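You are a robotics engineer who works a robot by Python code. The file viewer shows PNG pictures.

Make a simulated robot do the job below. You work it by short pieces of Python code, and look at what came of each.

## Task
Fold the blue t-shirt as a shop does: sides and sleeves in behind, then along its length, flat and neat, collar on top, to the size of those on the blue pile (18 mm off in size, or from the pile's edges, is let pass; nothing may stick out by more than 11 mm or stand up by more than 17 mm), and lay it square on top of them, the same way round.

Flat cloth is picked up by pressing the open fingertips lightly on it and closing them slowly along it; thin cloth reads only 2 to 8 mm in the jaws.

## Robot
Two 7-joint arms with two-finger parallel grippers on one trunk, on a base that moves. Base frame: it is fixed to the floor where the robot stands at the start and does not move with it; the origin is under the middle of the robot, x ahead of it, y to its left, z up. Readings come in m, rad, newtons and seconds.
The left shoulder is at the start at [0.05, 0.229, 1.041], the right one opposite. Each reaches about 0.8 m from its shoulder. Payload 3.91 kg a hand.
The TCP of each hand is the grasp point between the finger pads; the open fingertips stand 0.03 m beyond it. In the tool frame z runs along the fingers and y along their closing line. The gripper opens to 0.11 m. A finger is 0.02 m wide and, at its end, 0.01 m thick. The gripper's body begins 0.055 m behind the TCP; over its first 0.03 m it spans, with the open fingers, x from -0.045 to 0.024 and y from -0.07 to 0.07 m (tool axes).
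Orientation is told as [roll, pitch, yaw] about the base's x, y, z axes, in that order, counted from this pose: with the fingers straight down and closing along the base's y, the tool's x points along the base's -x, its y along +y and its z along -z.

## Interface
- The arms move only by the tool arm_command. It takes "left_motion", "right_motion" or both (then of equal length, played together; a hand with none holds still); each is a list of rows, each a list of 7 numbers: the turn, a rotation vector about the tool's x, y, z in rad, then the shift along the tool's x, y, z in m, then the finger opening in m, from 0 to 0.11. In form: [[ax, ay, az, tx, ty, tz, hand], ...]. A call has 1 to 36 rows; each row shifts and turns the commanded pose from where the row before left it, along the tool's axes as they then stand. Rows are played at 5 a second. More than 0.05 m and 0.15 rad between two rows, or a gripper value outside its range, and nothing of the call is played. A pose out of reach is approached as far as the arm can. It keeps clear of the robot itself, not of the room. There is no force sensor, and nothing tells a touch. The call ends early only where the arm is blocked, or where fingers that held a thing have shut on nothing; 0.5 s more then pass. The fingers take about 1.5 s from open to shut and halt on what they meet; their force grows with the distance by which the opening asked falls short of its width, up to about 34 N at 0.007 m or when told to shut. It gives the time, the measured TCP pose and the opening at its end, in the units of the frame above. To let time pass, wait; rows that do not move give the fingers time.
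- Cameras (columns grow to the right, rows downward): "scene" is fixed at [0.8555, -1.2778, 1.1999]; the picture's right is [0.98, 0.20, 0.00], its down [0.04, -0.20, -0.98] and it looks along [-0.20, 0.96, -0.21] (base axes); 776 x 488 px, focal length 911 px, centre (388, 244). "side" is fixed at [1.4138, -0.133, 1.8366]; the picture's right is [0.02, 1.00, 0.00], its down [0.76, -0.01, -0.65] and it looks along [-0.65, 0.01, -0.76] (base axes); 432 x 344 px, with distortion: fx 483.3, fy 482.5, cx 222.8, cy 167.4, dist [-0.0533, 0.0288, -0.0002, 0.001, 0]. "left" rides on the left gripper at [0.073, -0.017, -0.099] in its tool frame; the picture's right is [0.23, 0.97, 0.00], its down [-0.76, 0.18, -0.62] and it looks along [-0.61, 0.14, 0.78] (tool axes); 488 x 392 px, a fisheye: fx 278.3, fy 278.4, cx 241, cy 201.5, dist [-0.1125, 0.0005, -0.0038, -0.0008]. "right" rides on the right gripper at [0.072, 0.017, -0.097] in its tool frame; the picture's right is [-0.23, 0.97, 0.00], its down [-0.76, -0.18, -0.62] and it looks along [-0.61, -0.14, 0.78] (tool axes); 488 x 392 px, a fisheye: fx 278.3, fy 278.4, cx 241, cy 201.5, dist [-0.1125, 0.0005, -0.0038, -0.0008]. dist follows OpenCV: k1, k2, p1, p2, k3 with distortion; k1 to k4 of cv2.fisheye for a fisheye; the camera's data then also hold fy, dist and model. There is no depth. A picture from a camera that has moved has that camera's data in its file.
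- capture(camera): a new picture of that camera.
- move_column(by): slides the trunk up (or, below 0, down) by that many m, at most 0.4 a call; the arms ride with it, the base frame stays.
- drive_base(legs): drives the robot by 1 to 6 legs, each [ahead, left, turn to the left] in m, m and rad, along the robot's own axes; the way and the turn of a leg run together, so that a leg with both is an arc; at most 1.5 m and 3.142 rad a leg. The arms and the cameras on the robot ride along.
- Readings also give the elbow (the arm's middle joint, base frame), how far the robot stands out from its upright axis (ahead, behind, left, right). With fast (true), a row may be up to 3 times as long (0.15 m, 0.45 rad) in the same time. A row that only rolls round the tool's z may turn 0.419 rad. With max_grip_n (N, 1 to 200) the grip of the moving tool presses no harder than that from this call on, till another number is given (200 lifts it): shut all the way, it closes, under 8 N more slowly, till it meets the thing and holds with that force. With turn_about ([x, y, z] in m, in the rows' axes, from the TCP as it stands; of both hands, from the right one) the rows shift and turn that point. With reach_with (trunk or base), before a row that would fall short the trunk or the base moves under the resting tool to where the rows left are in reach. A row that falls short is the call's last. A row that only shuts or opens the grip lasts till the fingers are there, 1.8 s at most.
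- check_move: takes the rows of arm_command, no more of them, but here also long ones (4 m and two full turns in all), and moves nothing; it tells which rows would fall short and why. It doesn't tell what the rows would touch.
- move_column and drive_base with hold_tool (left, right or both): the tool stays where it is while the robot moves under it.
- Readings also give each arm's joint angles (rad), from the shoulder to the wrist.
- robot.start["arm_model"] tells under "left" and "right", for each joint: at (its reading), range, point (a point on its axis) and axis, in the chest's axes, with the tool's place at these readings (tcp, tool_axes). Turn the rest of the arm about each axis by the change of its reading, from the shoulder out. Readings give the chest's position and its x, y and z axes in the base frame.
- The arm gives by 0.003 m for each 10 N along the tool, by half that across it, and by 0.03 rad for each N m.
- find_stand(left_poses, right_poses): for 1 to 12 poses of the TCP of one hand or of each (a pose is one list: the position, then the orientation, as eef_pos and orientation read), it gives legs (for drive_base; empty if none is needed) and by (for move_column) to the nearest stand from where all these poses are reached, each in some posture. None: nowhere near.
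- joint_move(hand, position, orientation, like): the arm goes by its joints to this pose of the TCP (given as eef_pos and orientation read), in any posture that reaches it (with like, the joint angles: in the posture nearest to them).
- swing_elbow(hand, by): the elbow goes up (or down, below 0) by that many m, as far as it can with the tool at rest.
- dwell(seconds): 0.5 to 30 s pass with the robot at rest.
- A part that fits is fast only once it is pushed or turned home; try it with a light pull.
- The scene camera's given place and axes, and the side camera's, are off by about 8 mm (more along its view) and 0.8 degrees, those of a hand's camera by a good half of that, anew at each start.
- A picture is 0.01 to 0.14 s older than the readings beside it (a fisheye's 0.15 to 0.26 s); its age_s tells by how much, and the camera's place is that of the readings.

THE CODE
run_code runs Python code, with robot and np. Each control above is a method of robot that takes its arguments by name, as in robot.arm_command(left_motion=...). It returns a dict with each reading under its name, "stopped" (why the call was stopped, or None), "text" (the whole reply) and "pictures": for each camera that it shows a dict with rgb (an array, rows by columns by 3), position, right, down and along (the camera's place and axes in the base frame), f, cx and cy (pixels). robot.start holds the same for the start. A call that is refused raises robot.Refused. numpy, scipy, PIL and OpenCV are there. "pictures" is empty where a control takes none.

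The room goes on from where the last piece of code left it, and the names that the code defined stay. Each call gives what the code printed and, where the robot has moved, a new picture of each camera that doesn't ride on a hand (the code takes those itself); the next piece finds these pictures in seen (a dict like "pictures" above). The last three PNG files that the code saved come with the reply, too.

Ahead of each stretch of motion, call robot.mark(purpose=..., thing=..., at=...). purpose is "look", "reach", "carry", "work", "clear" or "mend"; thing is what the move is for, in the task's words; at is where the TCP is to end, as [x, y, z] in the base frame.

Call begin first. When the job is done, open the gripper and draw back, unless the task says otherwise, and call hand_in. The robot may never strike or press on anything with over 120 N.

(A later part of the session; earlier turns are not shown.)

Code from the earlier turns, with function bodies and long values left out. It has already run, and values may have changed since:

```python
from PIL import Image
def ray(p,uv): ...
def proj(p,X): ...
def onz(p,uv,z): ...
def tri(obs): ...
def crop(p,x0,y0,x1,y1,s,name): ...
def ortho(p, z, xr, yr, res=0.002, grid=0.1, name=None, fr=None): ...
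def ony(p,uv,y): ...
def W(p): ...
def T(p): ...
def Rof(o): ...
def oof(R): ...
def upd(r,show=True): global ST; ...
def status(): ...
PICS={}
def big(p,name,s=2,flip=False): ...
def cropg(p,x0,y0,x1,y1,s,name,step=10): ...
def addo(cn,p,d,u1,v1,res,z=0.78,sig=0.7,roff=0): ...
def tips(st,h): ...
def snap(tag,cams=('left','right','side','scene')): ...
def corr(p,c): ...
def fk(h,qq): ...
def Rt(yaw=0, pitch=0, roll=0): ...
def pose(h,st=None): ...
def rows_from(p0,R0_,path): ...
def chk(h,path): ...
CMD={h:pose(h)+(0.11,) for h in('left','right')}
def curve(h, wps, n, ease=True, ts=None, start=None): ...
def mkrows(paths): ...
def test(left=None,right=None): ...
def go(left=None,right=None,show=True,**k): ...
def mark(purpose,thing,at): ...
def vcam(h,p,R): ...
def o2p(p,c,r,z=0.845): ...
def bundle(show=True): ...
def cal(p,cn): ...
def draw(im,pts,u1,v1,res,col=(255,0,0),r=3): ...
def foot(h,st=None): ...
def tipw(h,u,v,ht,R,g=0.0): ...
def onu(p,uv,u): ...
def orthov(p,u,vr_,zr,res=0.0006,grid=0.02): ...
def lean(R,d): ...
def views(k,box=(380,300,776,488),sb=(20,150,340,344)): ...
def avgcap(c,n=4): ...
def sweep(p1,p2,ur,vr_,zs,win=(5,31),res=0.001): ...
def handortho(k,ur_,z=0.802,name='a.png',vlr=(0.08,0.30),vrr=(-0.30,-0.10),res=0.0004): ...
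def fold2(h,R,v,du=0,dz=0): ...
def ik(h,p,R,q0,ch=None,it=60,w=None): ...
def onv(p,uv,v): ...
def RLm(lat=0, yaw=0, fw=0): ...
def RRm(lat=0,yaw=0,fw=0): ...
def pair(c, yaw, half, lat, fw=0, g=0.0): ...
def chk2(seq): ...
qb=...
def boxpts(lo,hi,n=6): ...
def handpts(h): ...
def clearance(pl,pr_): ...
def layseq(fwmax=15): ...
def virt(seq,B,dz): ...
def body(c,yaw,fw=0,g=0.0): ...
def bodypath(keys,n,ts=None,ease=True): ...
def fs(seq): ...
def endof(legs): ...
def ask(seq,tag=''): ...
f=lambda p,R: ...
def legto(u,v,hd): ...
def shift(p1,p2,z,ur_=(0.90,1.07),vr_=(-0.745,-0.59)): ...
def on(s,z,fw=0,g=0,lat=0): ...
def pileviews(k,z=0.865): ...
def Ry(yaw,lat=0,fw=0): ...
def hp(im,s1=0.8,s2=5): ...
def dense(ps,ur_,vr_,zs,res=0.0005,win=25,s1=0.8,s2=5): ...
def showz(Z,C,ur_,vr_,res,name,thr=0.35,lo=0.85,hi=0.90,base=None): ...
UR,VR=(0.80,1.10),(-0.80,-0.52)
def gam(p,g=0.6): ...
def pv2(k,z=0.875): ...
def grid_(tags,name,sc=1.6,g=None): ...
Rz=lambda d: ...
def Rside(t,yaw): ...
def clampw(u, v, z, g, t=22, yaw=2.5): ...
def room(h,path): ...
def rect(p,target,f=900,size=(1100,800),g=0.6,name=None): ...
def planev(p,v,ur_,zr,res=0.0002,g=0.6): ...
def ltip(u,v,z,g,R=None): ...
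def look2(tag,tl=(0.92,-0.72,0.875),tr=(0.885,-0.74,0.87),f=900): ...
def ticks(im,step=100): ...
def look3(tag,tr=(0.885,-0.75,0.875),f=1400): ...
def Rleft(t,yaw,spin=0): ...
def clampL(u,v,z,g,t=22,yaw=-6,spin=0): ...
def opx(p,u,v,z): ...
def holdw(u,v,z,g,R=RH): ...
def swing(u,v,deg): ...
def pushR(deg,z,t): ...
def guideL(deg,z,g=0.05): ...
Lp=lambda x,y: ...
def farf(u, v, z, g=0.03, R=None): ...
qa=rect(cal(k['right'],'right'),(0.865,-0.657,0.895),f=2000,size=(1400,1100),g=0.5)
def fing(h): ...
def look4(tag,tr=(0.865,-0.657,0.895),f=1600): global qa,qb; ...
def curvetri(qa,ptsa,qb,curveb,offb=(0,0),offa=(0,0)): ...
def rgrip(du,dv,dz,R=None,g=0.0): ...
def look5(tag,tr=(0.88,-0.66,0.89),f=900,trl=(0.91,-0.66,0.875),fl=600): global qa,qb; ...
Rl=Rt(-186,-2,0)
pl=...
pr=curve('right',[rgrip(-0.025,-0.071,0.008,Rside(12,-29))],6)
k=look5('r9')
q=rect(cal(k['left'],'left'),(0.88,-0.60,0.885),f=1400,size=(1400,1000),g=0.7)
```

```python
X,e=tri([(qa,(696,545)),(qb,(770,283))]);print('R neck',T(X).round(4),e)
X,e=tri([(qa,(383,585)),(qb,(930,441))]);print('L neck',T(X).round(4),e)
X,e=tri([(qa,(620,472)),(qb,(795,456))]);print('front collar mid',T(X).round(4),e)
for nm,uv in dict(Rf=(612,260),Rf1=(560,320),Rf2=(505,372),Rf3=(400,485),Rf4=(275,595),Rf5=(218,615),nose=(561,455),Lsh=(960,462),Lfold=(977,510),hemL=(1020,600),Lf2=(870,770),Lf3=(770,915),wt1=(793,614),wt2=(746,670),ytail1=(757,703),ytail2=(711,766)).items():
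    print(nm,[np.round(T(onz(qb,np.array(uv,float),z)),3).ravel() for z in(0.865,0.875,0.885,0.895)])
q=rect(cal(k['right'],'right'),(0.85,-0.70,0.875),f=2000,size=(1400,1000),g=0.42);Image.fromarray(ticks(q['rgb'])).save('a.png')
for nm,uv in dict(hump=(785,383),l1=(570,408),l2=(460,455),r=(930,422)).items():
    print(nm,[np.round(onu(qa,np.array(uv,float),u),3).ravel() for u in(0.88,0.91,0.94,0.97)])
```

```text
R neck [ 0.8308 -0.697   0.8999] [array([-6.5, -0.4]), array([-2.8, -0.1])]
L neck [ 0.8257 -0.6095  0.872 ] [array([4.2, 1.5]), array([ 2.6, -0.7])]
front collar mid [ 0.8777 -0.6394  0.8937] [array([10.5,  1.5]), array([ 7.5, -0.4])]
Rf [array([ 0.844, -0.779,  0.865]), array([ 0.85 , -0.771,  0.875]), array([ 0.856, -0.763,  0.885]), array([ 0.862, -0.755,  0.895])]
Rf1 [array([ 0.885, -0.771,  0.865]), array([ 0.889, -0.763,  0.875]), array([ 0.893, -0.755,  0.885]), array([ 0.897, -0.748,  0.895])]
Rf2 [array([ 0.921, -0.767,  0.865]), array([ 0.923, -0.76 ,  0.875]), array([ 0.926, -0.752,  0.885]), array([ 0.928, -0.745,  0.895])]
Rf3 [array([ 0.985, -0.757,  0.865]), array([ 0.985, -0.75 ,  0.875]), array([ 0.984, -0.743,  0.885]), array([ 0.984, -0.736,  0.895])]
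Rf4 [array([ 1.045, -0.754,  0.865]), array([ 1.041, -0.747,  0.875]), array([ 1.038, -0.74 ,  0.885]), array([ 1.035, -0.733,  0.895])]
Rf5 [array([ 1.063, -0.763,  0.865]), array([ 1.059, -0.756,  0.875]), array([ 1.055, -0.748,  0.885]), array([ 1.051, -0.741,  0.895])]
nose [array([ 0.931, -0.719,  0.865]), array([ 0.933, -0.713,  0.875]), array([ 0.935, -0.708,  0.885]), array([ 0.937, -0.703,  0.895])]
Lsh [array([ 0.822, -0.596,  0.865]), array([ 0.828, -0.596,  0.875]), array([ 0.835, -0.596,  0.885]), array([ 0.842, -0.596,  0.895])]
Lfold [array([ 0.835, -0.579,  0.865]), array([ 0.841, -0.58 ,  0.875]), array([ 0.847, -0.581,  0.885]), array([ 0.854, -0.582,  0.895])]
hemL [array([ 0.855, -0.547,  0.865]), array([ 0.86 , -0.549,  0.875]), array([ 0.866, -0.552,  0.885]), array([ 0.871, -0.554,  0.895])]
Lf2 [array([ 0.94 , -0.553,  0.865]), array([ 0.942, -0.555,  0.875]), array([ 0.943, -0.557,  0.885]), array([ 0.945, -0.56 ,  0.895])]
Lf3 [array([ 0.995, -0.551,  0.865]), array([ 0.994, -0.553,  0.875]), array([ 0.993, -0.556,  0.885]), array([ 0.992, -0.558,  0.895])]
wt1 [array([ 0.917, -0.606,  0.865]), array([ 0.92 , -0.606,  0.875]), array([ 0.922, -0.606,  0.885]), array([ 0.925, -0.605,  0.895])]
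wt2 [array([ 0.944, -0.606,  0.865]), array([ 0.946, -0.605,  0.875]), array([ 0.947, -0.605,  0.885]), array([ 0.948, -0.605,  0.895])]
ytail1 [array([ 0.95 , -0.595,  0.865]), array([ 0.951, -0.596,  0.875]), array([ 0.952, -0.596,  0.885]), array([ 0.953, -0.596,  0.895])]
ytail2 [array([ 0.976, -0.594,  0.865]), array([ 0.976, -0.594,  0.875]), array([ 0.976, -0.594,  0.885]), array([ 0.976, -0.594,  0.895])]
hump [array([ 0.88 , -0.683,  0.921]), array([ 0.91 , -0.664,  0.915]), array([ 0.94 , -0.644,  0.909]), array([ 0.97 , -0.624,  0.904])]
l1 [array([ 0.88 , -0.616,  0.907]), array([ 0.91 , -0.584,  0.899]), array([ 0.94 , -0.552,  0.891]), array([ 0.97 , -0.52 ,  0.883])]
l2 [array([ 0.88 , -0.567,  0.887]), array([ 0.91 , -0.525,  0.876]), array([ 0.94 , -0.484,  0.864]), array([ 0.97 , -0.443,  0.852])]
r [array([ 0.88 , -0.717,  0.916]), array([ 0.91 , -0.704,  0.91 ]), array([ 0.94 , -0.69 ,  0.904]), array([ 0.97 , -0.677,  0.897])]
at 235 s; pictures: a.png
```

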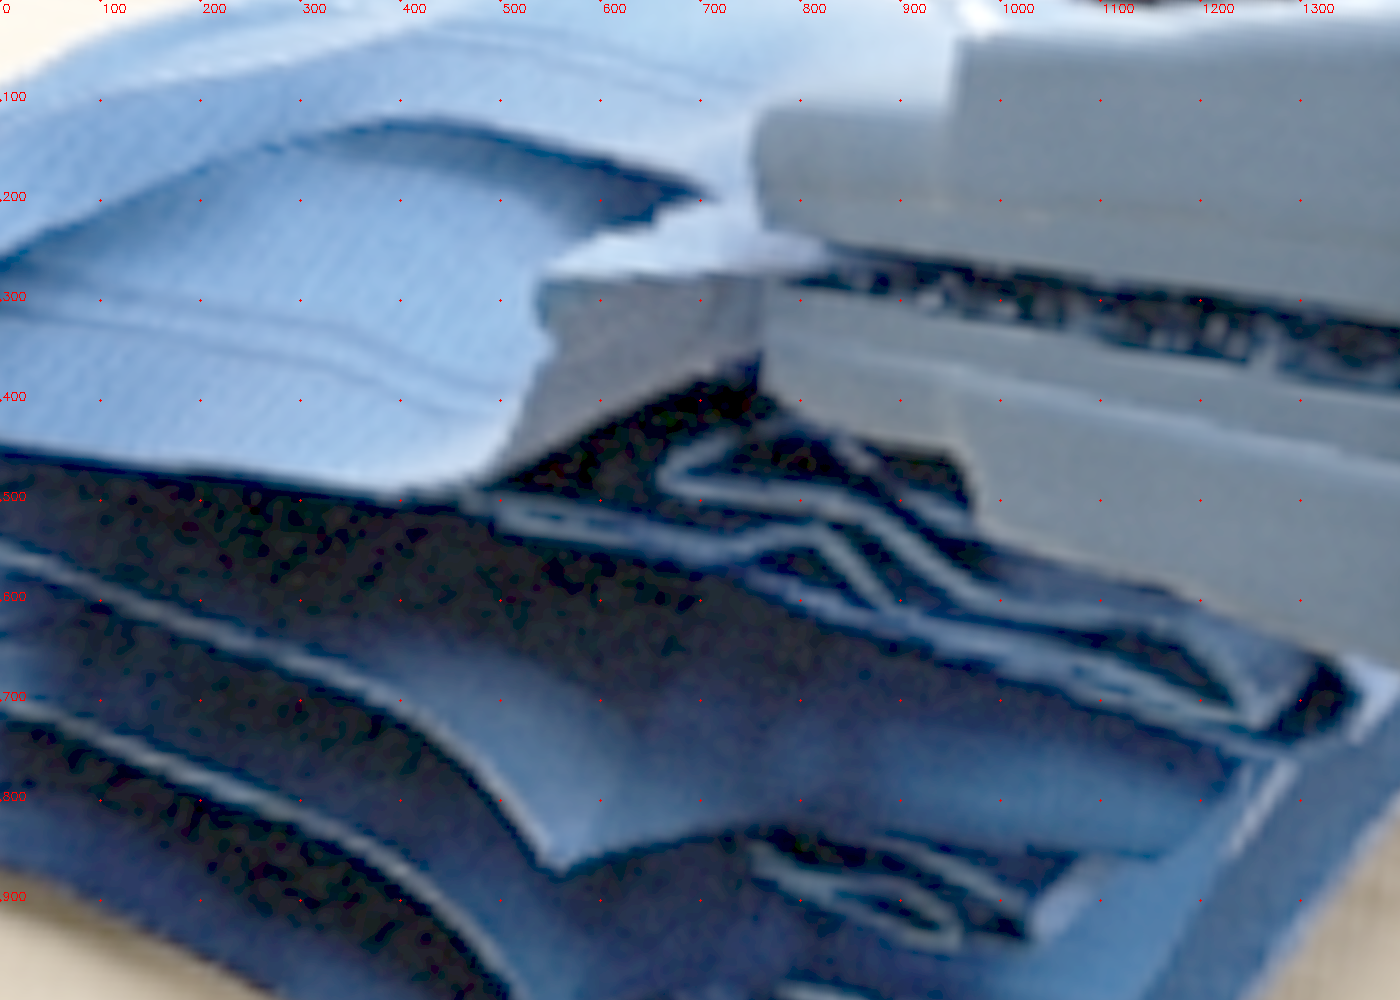

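```python
print(UR,VR)
pl=curve('left',[ltip(0.95,-0.70,0.965,0.03,Rt(-186,3,0))],7)
print(test(pl,None),clearance(pl,[CMD['right']]*7))
```

```text
(0.8, 1.1) (-0.8, -0.52)
every row is in reach [0.068, 0.06, 0.057, 0.06, 0.067, 0.076, 0.081]
at 235 s; pictures: scene, side
```

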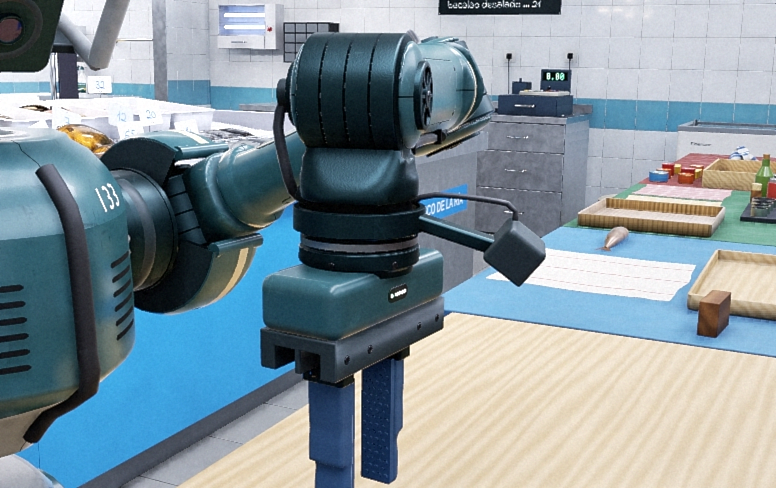

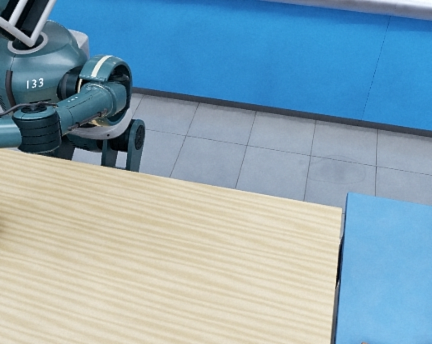

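```python
pl=curve('left',[ltip(0.935,-0.68,0.967,0.025,Rt(-186,0,-2)),ltip(0.95,-0.765,0.965,0.02,Rt(-186,0,-4))],8)
t=test(pl,None);print(t,clearance(pl,[CMD['right']]*8))
if t.startswith('every'):
    mark('look','blue t-shirt',pl[-1][0])
    go(pl,None)
    k=snap('r10',());k['left']=avgcap('left')
    qb=rect(cal(k['left'],'left'),(0.92,-0.70,0.88),f=900,size=(1400,1000),g=0.6);Image.fromarray(ticks(qb['rgb'])).save('b.png')
    print(T(qb['position']))
    ps=[cal(PICS['r9']['left'],'left'),cal(k['left'],'left')]
    Z,C=dense(ps,UR,VR,np.arange(0.85,0.925,0.001),win=21)
    showz(Z,C,UR,VR,0.0005,'a.png',lo=0.86,hi=0.915)
```

```text
left hand would fall short: row 6, 7, 8 (row 6: joint 2 at its end (1 is at the shoulder); short by 0.013 m and 0.0 rad; no clear posture reaches the last pose from here; it does with the base 0.1 m ahead and 0.0 to the left; it does with the tool turned by [-0.175, -0.489, 0.035] rad about the base axes; with reach_with the robot looks for a place from which the rows are in reach) [0.067, 0.06, 0.06, 0.066, 0.074, 0.08, 0.085, 0.087]
at 235 s; pictures: scene, side
```

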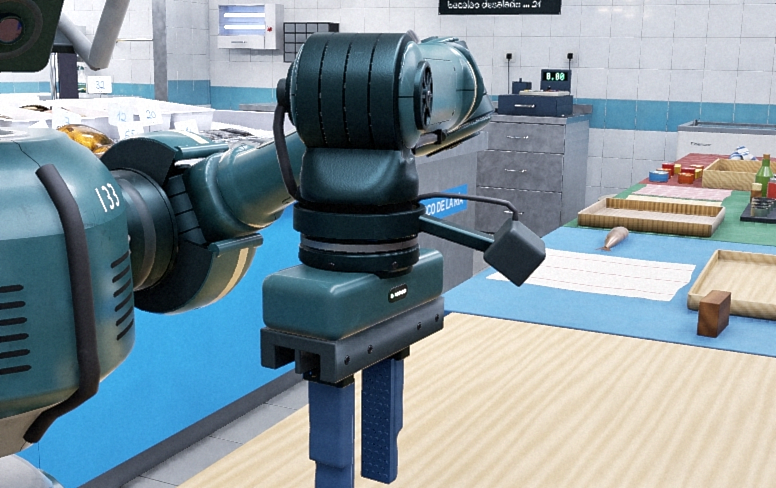

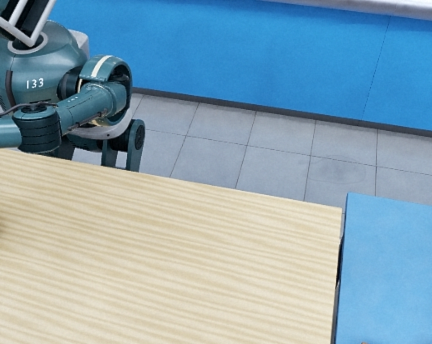

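```python
pl=curve('left',[ltip(0.918,-0.655,0.967,0.025,Rt(-205,0,-2)),ltip(0.925,-0.70,0.965,0.02,Rt(-228,0,-3))],8)
t=test(pl,None);print(t,clearance(pl,[CMD['right']]*8))
if t.startswith('every'):
    mark('look','blue t-shirt',pl[-1][0])
    go(pl,None)
    k=snap('r10',());k['left']=avgcap('left')
    qb=rect(cal(k['left'],'left'),(0.91,-0.70,0.88),f=900,size=(1400,1000),g=0.6);Image.fromarray(ticks(qb['rgb'])).save('b.png')
    print(T(qb['position']))
    ps=[cal(PICS['r9']['left'],'left'),cal(k['left'],'left')]
    Z,C=dense(ps,UR,VR,np.arange(0.85,0.925,0.001),win=21)
    showz(Z,C,UR,VR,0.0005,'a.png',lo=0.86,hi=0.915)
```

```text
every row is in reach [0.067, 0.057, 0.049, 0.043, 0.038, 0.036, 0.034, 0.034]
t 236.6 stopped None base [ 0.4772 -0.5189] -0.0726 chest [ 0.474  -0.5156  1.0412]
  left [ 0.9251 -0.6991  0.9949] [  1.6   2.2 132.1] grip 0.0216 q [1.929, -0.281, -1.613, 0.859, -1.206, 1.641, 0.393] elb [ 0.806 -0.416  1.143]
  right [ 0.8332 -0.7426  0.9073] [ 77.9   0.2 -28.9] grip 0.0025 q [1.717, 1.58, -2.079, 2.25, -0.136, 0.431, 2.939] elb [ 0.5   -1.058  1.034]
  err left [ 0.1 -0.6 -0.1] mm [ 0.31 -0.26  0.12]
["left joints allow a turn about the tool's z of: [3.316, -2.618]"]
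[ 0.98062922 -0.73825949  1.09516776]
at 237 s; pictures: scene, side, b.png, a.png
```

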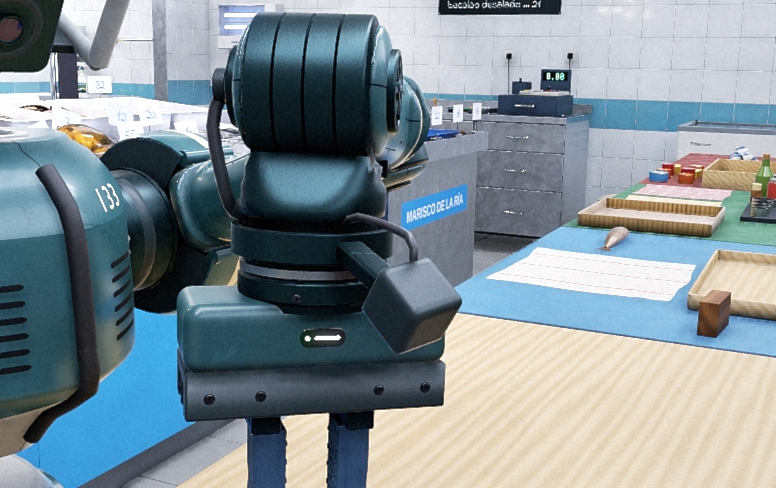

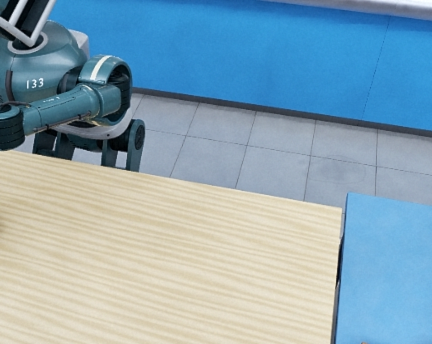

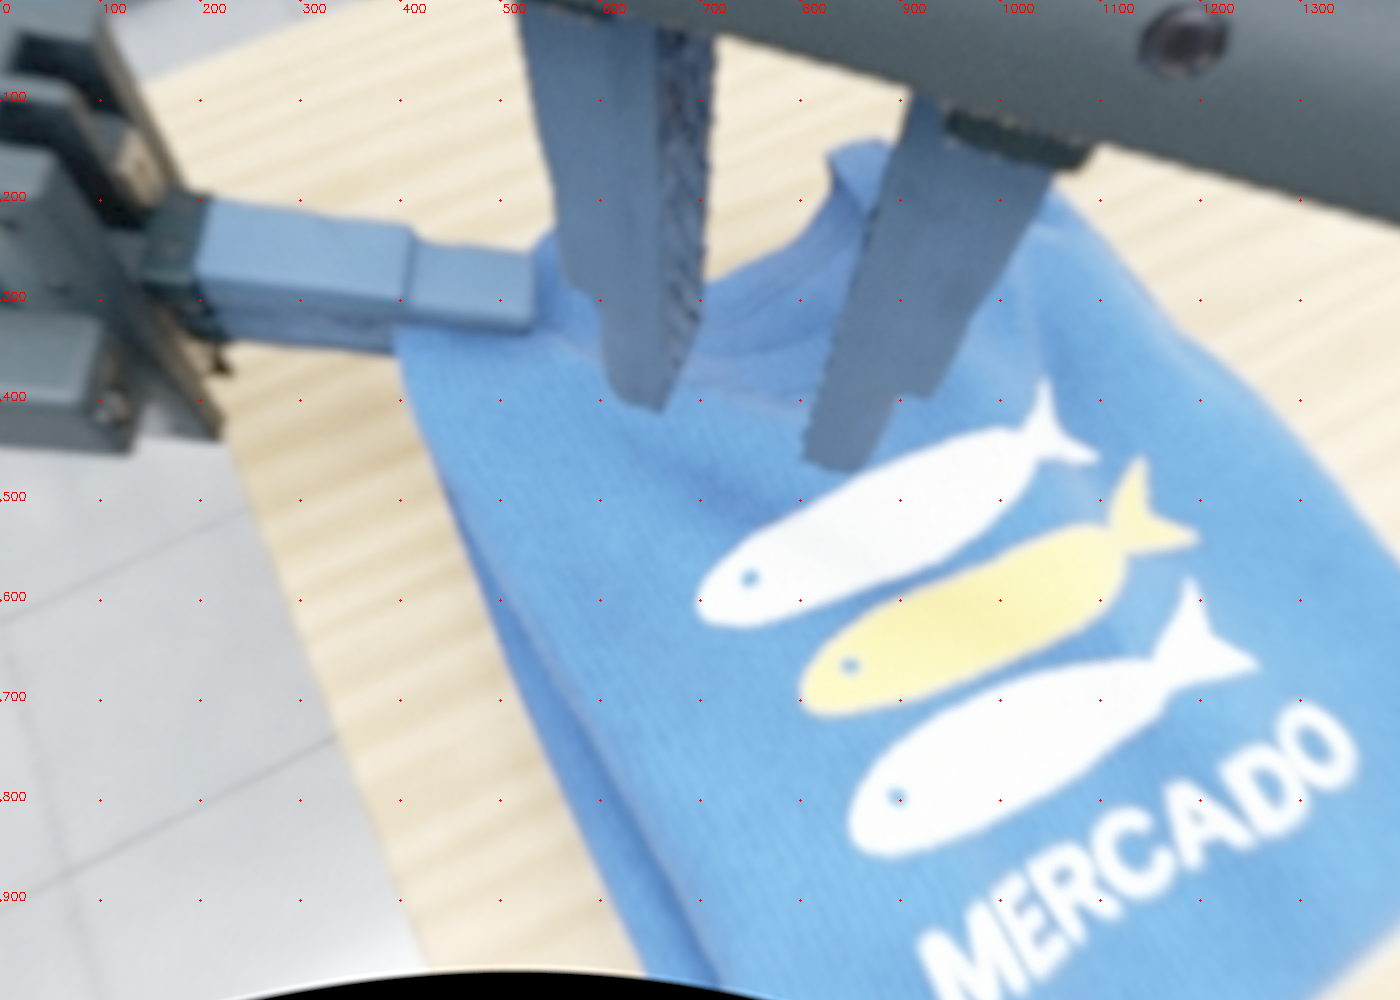

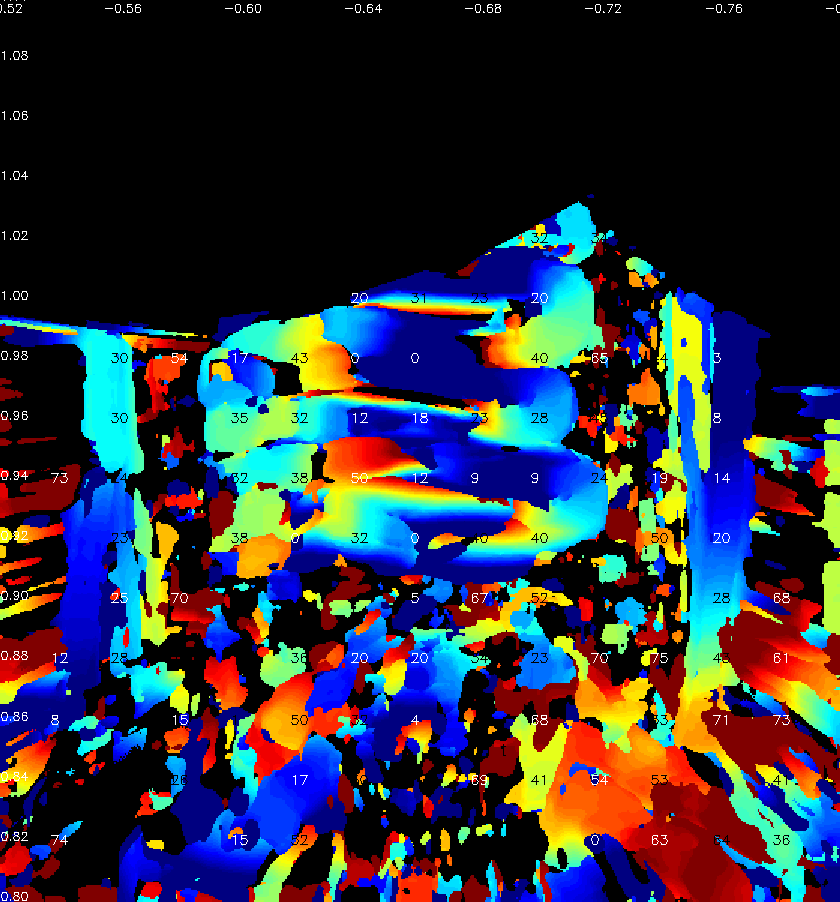

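```python
q9=PICS['r9']['qb'];q10=qb
for nm,a,b in[('eye1',(591,472),(750,578)),('eyeY',(555,550),(850,666)),('eye2',(471,590),(897,797)),('wt1',(793,614),(1045,378)),('wt2',(746,670),(1100,457)),('yt1',(757,703),(1142,455)),('yt2',(711,766),(1198,538)),('w2t',(677,763),(1190,577)),('base1',(712,594),(1030,440)),('baseY',(675,690),(1118,535)),('Lneck',(912,455),(827,153))]:
    X,e=tri([(q9,a),(q10,b)]);print(nm,T(X).round(4),e)
for nm,uv in dict(Rf0=(396,340),Rf1=(415,415),Rf2=(450,490),top=(510,610),top2=(600,755),top3=(715,960),hem=(500,635),hem2=(560,790),hem3=(642,970),tab=(300,625),tab2=(430,965)).items():
    print(nm,[np.round(T(onz(q10,np.array(uv,float),z)),4).ravel() for z in((0.865,0.88,0.89) if 'tab' not in nm else (0.795,))])
```

```text
eye1 [ 0.932  -0.6983  0.8768] [array([-2.2,  2.4]), array([-2.4, -4.4])]
eyeY [ 0.9624 -0.6869  0.8722] [array([-2.4,  2.4]), array([-2.7, -4.4])]
eye2 [ 0.9932 -0.6949  0.8792] [array([-3.3,  3. ]), array([-3.7, -5.8])]
wt1 [ 0.9238 -0.6055  0.8862] [array([-2.3,  2.8]), array([-2.3, -4.1])]
wt2 [ 0.9481 -0.6052  0.8837] [array([-2.8,  3.3]), array([-3.1, -4.6])]
yt1 [ 0.9532 -0.5958  0.8842] [array([-2.1,  2.6]), array([-2.5, -3.5])]
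yt2 [ 0.9773 -0.5939  0.8785] [array([-2.6,  3.3]), array([-3.4, -4.1])]
w2t [ 0.9842 -0.6025  0.8788] [array([-3. ,  3.7]), array([-4. , -4.8])]
base1 [ 0.9398 -0.628   0.9011] [array([-1.9,  2.2]), array([-2.1, -3.4])]
baseY [ 0.9681 -0.6175  0.8893] [array([-1.5,  1.8]), array([-1.9, -2.5])]
Lneck [ 0.8329 -0.6121  0.8746] [array([ 7.1, -9.9]), array([ 6.7, 14.7])]
Rf0 [array([ 0.8188, -0.7517,  0.865 ]), array([ 0.8294, -0.7508,  0.88  ]), array([ 0.8364, -0.7502,  0.89  ])]
Rf1 [array([ 0.8441, -0.756 ,  0.865 ]), array([ 0.853 , -0.7549,  0.88  ]), array([ 0.8589, -0.7541,  0.89  ])]
Rf2 [array([ 0.8699, -0.7562,  0.865 ]), array([ 0.8771, -0.755 ,  0.88  ]), array([ 0.8819, -0.7542,  0.89  ])]
top [array([ 0.9084, -0.7555,  0.865 ]), array([ 0.9131, -0.7544,  0.88  ]), array([ 0.9162, -0.7537,  0.89  ])]
top2 [array([ 0.9524, -0.751 ,  0.865 ]), array([ 0.9542, -0.7502,  0.88  ]), array([ 0.9555, -0.7497,  0.89  ])]
top3 [array([ 1.0057, -0.7479,  0.865 ]), array([ 1.0041, -0.7473,  0.88  ]), array([ 1.003 , -0.7469,  0.89  ])]
hem [array([ 0.9132, -0.7605,  0.865 ]), array([ 0.9176, -0.7591,  0.88  ]), array([ 0.9205, -0.7581,  0.89  ])]
hem2 [array([ 0.9552, -0.7633,  0.865 ]), array([ 0.9568, -0.7616,  0.88  ]), array([ 0.9579, -0.7605,  0.89  ])]
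hem3 [array([ 0.9995, -0.7636,  0.865 ]), array([ 0.9983, -0.7619,  0.88  ]), array([ 0.9975, -0.7608,  0.89  ])]
tab [array([ 0.8573, -0.8254,  0.795 ])]
tab2 [array([ 0.974 , -0.8263,  0.795 ])]
at 237 s; pictures: none, as the robot has not moved
```

```python
for sp in(0,180):
    R=Rleft(12,30,sp);print(sp,R.round(2))
print(pose('left')[1].round(2))
def Lside(t,yaw): 
    # fingers toward -v (turned by yaw), closing line upright, camera on the far side
    return Rz(yaw)@Rt(180,0,-(90-t))
R=Lside(12,30);print(R.round(2))
def clampl(u,v,z,g,t=12,yaw=30):
    R=Lside(t,yaw);n=R[:,1]*np.sign(R[2,1])
    return (np.array([u,v,z])+n*g/2-0.03*R[:,2],R,g)
for t_,yw in[(12,30),(12,45),(20,30),(12,15)]:
    wp=[ltip(0.89,-0.61,0.975,0.03,Rz(5)@Rt(-200,0,-20)),ltip(0.83,-0.555,0.93,0.036,Lside(35,yw*0.8)),clampl(0.812,-0.570,0.868,0.036,t_,yw),clampl(0.838,-0.610,0.866,0.036,t_,yw)]
    pl=curve('left',wp,24)
    print(t_,yw,test(pl,None),min(clearance(pl,[CMD['right']]*24)))
```

```text
0 [[-0.87 -0.1   0.49]
 [-0.5   0.18 -0.85]
 [ 0.   -0.98 -0.21]]
180 [[ 0.87  0.1   0.49]
 [ 0.5  -0.18 -0.85]
 [ 0.    0.98 -0.21]]
[[ 0.67 -0.74  0.  ]
 [-0.74 -0.67 -0.05]
 [ 0.04  0.03 -1.  ]]
[[ 0.87  0.1   0.49]
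 [ 0.5  -0.18 -0.85]
 [ 0.    0.98 -0.21]]
12 30 left hand would fall short: row 18, 19, 20, 21 (row 18: joint 4 at its end (1 is at the shoulder); short by 0.009 m and 0.052 rad; another posture of the arm reaches the last pose; with reach_with the robot looks for a place from which the rows are in reach) 0.033
12 45 left hand would fall short: row 17, 18, 19, 20, 21 (row 17: joint 4 at its end (1 is at the shoulder); short by 0.006 m and 0.052 rad; another posture of the arm reaches the last pose; with reach_with the robot looks for a place from which the rows are in reach) 0.033
20 30 left hand would fall short: row 19, 20, 21 (row 19: joint 4 at its end (1 is at the shoulder); short by 0.011 m and 0.052 rad; another posture of the arm reaches the last pose; with reach_with the robot looks for a place from which the rows are in reach) 0.034
12 15 every row is in reach 0.034
at 237 s; pictures: scene, side
```

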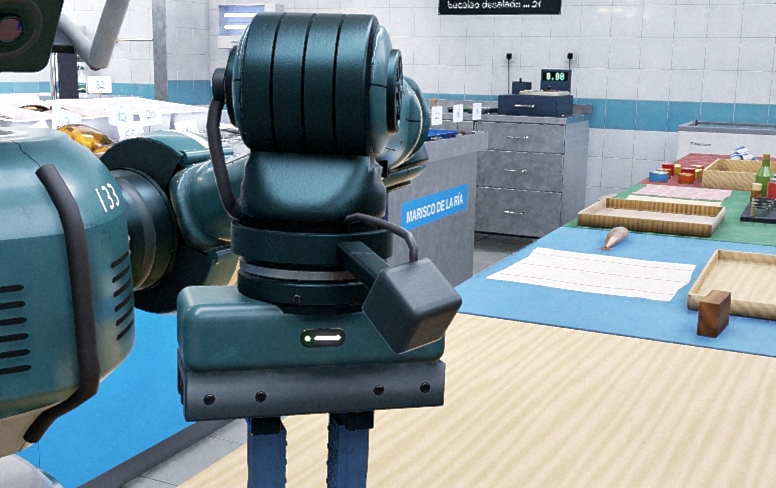

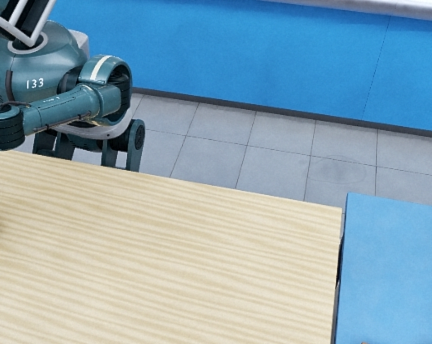

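```python
for t_,yw in[(16,12),(16,18),(20,15)]:
    wp=[ltip(0.89,-0.61,0.975,0.03,Rz(3)@Rt(-200,0,-20)),ltip(0.835,-0.56,0.935,0.036,Lside(38,yw*0.8)),clampl(0.826,-0.572,0.873,0.036,t_,yw)]
    pl=curve('left',wp,18)
    rest=curve('left',[clampl(0.835,-0.615,0.869,0.036,t_,yw),clampl(0.845,-0.61,0.92,0.0,t_,yw),clampl(0.835,-0.585,0.90,0.0,t_,yw),clampl(0.832,-0.59,0.875,0.0,t_,yw),clampl(0.81,-0.56,0.875,0.02,t_,yw)],18,start=pl[-1])
    print(t_,yw,test(pl+rest,None),min(clearance(pl+rest,[CMD['right']]*36)))
for p,R,g in pl:
    n=R[:,1]*np.sign(R[2,1]); print((p+0.03*R[:,2]).round(3),(p-0.055*R[:,2]-0.07*n).round(3),(p+R@np.array([0.073,-0.017,-0.099])).round(3))
```

```text
16 12 every row is in reach 0.033
16 18 every row is in reach 0.033
20 15 every row is in reach 0.033
[ 0.923 -0.694  0.966] [ 0.974 -0.641  1.048] [ 0.986 -0.727  1.098]
[ 0.92  -0.684  0.968] [ 0.969 -0.625  1.048] [ 0.986 -0.709  1.1  ]
[ 0.915 -0.668  0.971] [ 0.96  -0.602  1.047] [ 0.984 -0.682  1.102]
[ 0.909 -0.651  0.973] [ 0.949 -0.577  1.044] [ 0.981 -0.652  1.103]
[ 0.903 -0.635  0.974] [ 0.936 -0.555  1.041] [ 0.976 -0.622  1.103]
[ 0.896 -0.621  0.974] [ 0.923 -0.535  1.037] [ 0.97  -0.595  1.102]
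[ 0.89  -0.61   0.975] [ 0.909 -0.517  1.032] [ 0.962 -0.57   1.099]
[ 0.882 -0.599  0.974] [ 0.896 -0.502  1.023] [ 0.953 -0.544  1.093]
[ 0.872 -0.589  0.971] [ 0.881 -0.487  1.011] [ 0.943 -0.52   1.083]
[ 0.863 -0.579  0.966] [ 0.865 -0.473  0.997] [ 0.93  -0.496  1.07 ]
[ 0.853 -0.57   0.959] [ 0.849 -0.462  0.981] [ 0.917 -0.475  1.054]
[ 0.845 -0.564  0.951] [ 0.834 -0.455  0.964] [ 0.904 -0.456  1.036]
[ 0.838 -0.56   0.942] [ 0.821 -0.452  0.946] [ 0.891 -0.442  1.017]
[ 0.834 -0.561  0.933] [ 0.811 -0.453  0.927] [ 0.881 -0.434  0.996]
[ 0.831 -0.565  0.92 ] [ 0.806 -0.459  0.902] [ 0.874 -0.431  0.971]
[ 0.829 -0.57   0.906] [ 0.803 -0.467  0.879] [ 0.869 -0.432  0.945]
[ 0.828 -0.575  0.895] [ 0.801 -0.474  0.862] [ 0.867 -0.435  0.927]
[ 0.828 -0.578  0.89 ] [ 0.801 -0.478  0.853] [ 0.865 -0.436  0.918]
at 237 s; pictures: scene, side
```

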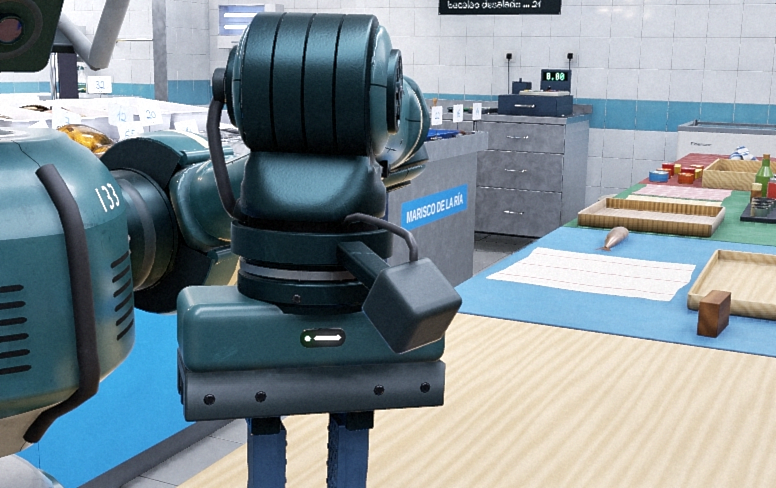

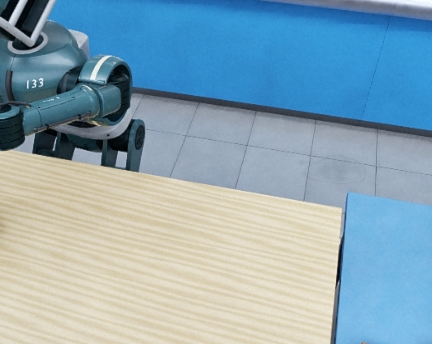

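```python
t_,yw=18,15
wp=[ltip(0.89,-0.61,0.975,0.03,Rz(3)@Rt(-200,0,-20)),ltip(0.835,-0.56,0.935,0.036,Lside(38,yw*0.8)),clampl(0.825,-0.574,0.873,0.036,t_,yw)]
pl=curve('left',wp,18)
t=test(pl,None);print(t)
if t.startswith('every'):
    mark('mend','blue t-shirt',pl[-1][0])
    go(pl,None)
    def look6(tag,tr=(0.835,-0.60,0.875),f=2200,trl=(0.85,-0.61,0.88),fl=1100):
        return look5(tag,tr,f,trl,fl)
    k=look6('r11')
    F=fing('left')
    for kk,v in F.items():
        if kk[2]>0: print(kk,v.round(4),proj(qa,W(v)).round(),proj(qb,W(v)).round())
```

```text
every row is in reach
t 240.7 stopped None base [ 0.4772 -0.5189] -0.0726 chest [ 0.474  -0.5156  1.041 ]
  left [ 0.8191 -0.5512  0.8995] [ 7.19e+01  1.00e-01 -1.65e+02] grip 0.0361 q [1.201, 0.897, -1.534, 2.395, -2.583, 0.405, 2.283] elb [ 0.753 -0.077  0.966]
  right [ 0.8332 -0.7426  0.9073] [ 77.9   0.2 -29. ] grip 0.0025 q [1.717, 1.58, -2.077, 2.25, -0.138, 0.431, 2.941] elb [ 0.499 -1.058  1.033]
  err left [0.  0.7 0.1] mm [ 0.12 -0.09  0.01]
["left joints allow a turn about the tool's z of: [5.585, -1.92]"]
(-1, -1, 0.03) [ 0.8154 -0.5759  0.873 ] [437. 488.] [977. 603.]
(-1, 1, 0.03) [ 0.8347 -0.5707  0.873 ] [567. 448.] [841. 619.]
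(1, -1, 0.03) [ 0.8182 -0.5867  0.9073] [495. 196.] [945. 338.]
(1, 1, 0.03) [ 0.8375 -0.5815  0.9074] [631. 171.] [811. 342.]
at 241 s; pictures: scene, side, a.png, b.png
```

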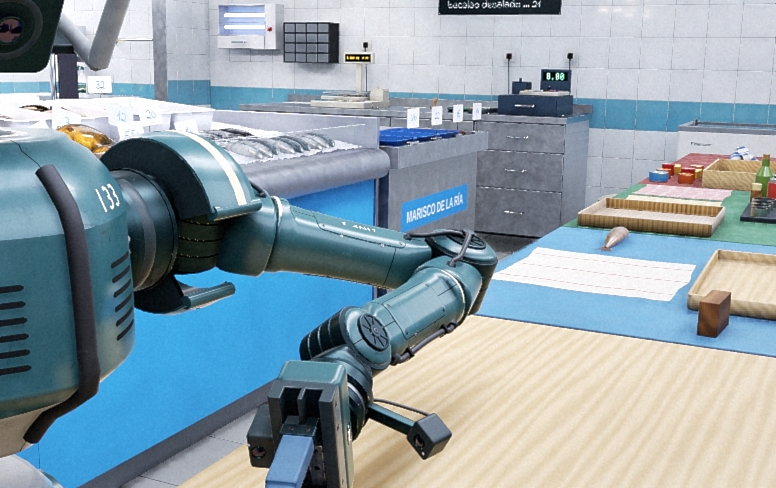

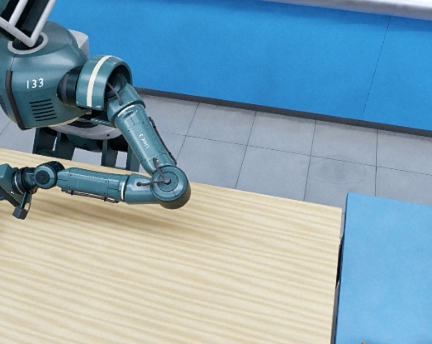

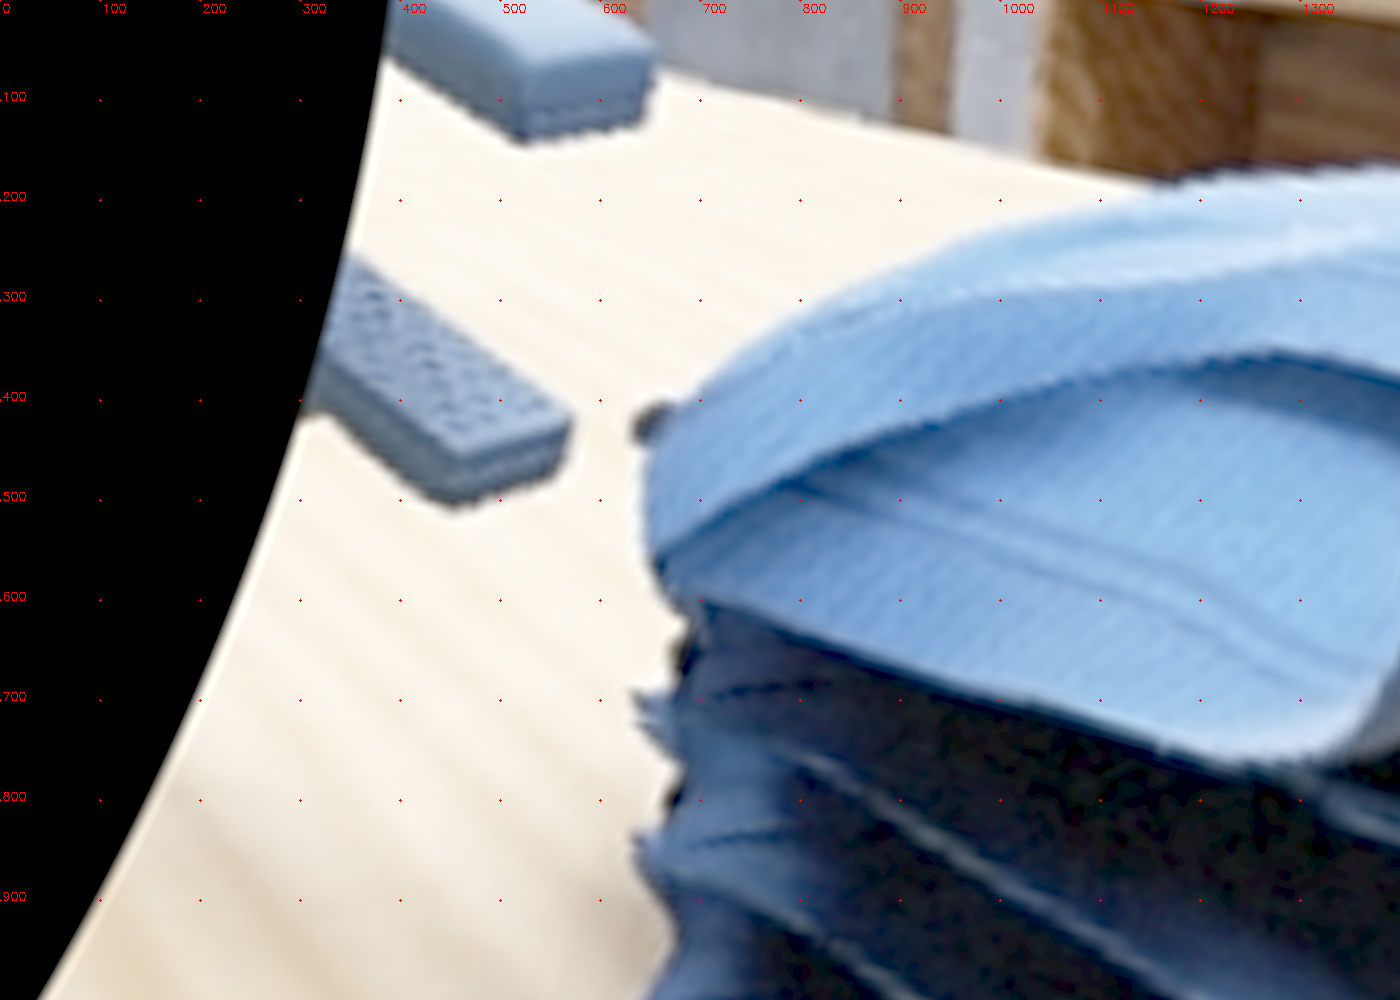

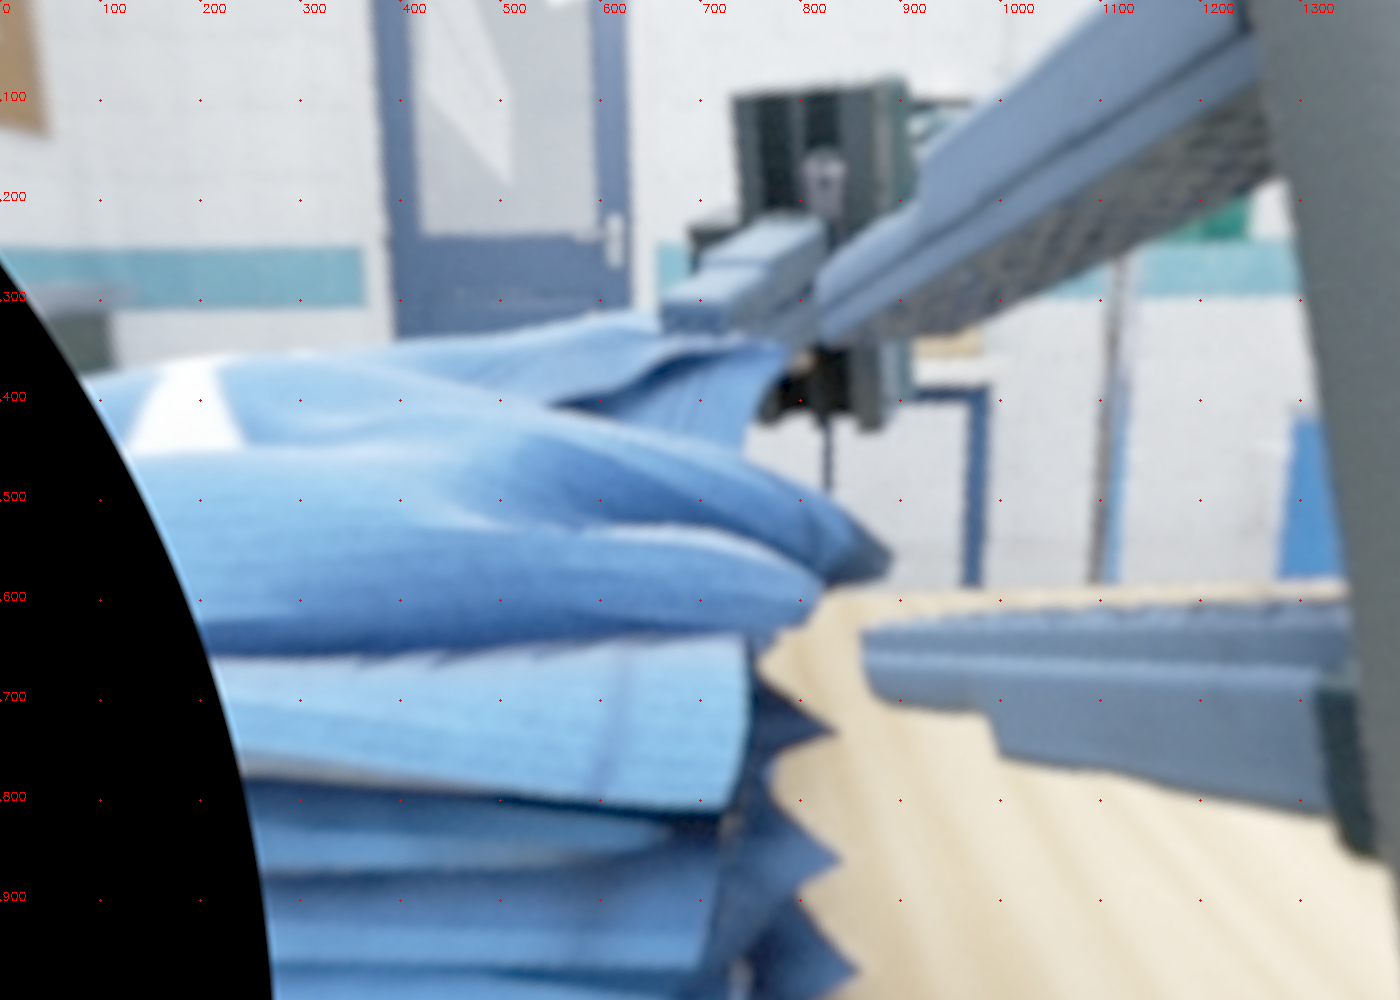

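```python
for nm,uv,vs in[('tip',(890,560),(-0.60,-0.61,-0.62)),('tipunder',(860,580),(-0.595,-0.605)),('lowcorner',(820,590),(-0.575,-0.585,-0.595)),('lowbottom',(800,625),(-0.575,-0.585,-0.595,-0.62)),('back',(765,645),(-0.60,-0.62,-0.66)),('piletip',(835,732),(-0.595,-0.605)),('hemcorner',(745,645),(-0.548,-0.57,-0.61)),('hemcornerlow',(725,810),(-0.548,)),('hump',(200,357),(-0.63,-0.645)),('hump2',(300,350),(-0.63,-0.645,-0.70)),('collar',(545,405),(-0.62,-0.64)),('fing',(862,632),(-0.571,))]:
    print(nm,[np.round(onv(qb,np.array(uv,float),v),4).ravel() for v in vs])
X,e=tri([(qa,(652,565)),(qb,(888,566))]);print(T(X).round(4),e)
X,e=tri([(qa,(632,695)),(qb,(835,732))]);print('pile',T(X).round(4),e)
X,e=tri([(qa,(573,415)),(qb,(862,632))]);print('finger far corner',T(X).round(4),e)
```

```text
tip [array([ 0.8213, -0.6   ,  0.8723]), array([ 0.8187, -0.61  ,  0.8694]), array([ 0.8162, -0.62  ,  0.8665])]
tipunder [array([ 0.827 , -0.595 ,  0.8707]), array([ 0.8247, -0.605 ,  0.8676])]
lowcorner [array([ 0.8368, -0.575 ,  0.8756]), array([ 0.8349, -0.585 ,  0.8724]), array([ 0.833 , -0.595 ,  0.8692])]
lowbottom [array([ 0.8393, -0.575 ,  0.8708]), array([ 0.8376, -0.585 ,  0.8673]), array([ 0.8359, -0.595 ,  0.8638]), array([ 0.8317, -0.62  ,  0.855 ])]
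back [array([ 0.8405, -0.6   ,  0.8589]), array([ 0.8379, -0.62  ,  0.8515]), array([ 0.8325, -0.66  ,  0.8367])]
piletip [array([ 0.8301, -0.595 ,  0.8462]), array([ 0.8281, -0.605 ,  0.8416])]
hemcorner [array([ 0.8497, -0.548 ,  0.8782]), array([ 0.8471, -0.57  ,  0.8701]), array([ 0.8425, -0.61  ,  0.8553])]
hemcornerlow [array([ 0.8517, -0.548 ,  0.8592])]
hump [array([ 0.9329, -0.63  ,  0.9015]), array([ 0.9385, -0.645 ,  0.9002])]
hump2 [array([ 0.9164, -0.63  ,  0.9026]), array([ 0.9206, -0.645 ,  0.9013]), array([ 0.9362, -0.7   ,  0.8967])]
collar [array([ 0.8749, -0.62  ,  0.8942]), array([ 0.8762, -0.64  ,  0.8915])]
fing [array([ 0.8319, -0.571 ,  0.8711])]
[ 0.8225 -0.6063  0.8708] [array([-23.7,  11.2]), array([-15.2,  -7.6])]
pile [ 0.8317 -0.5897  0.8489] [array([-4.3,  1.7]), array([-3.3, -1.5])]
finger far corner [ 0.8357 -0.5652  0.8745] [array([-20.1,   9.1]), array([-19.7,  -9.8])]
at 241 s; pictures: none, as the robot has not moved
```

```python
pl=curve('left',[clampl(0.8245,-0.584,0.8665,0.036,16,15),clampl(0.8295,-0.613,0.8655,0.036,16,15)],7)
t=test(pl,None);print(t)
mark('mend','blue t-shirt',pl[-1][0])
go(pl,None)
k=look6('r12',f=2600,trl=(0.84,-0.61,0.88),fl=1500)
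```

```text
every row is in reach
t 242.6 stopped None base [ 0.4772 -0.5188] -0.0726 chest [ 0.4738 -0.5153  1.0414]
  left [ 0.823  -0.5891  0.8911] [ 7.380e+01 -1.000e-01 -1.651e+02] grip 0.0359 q [0.967, 0.728, -1.342, 2.313, -2.564, 0.508, 2.128] elb [ 0.758 -0.115  0.906]
  right [ 0.833  -0.7423  0.9078] [ 77.9   0.1 -28.9] grip 0.0025 q [1.717, 1.58, -2.079, 2.25, -0.136, 0.431, 2.939] elb [ 0.5   -1.058  1.034]
  err left [-0.3  0.8  0. ] mm [ 0.17  0.16 -0.11]
["left joints allow a turn about the tool's z of: [5.411, -1.92]"]
at 243 s; pictures: scene, side, a.png, b.png
```

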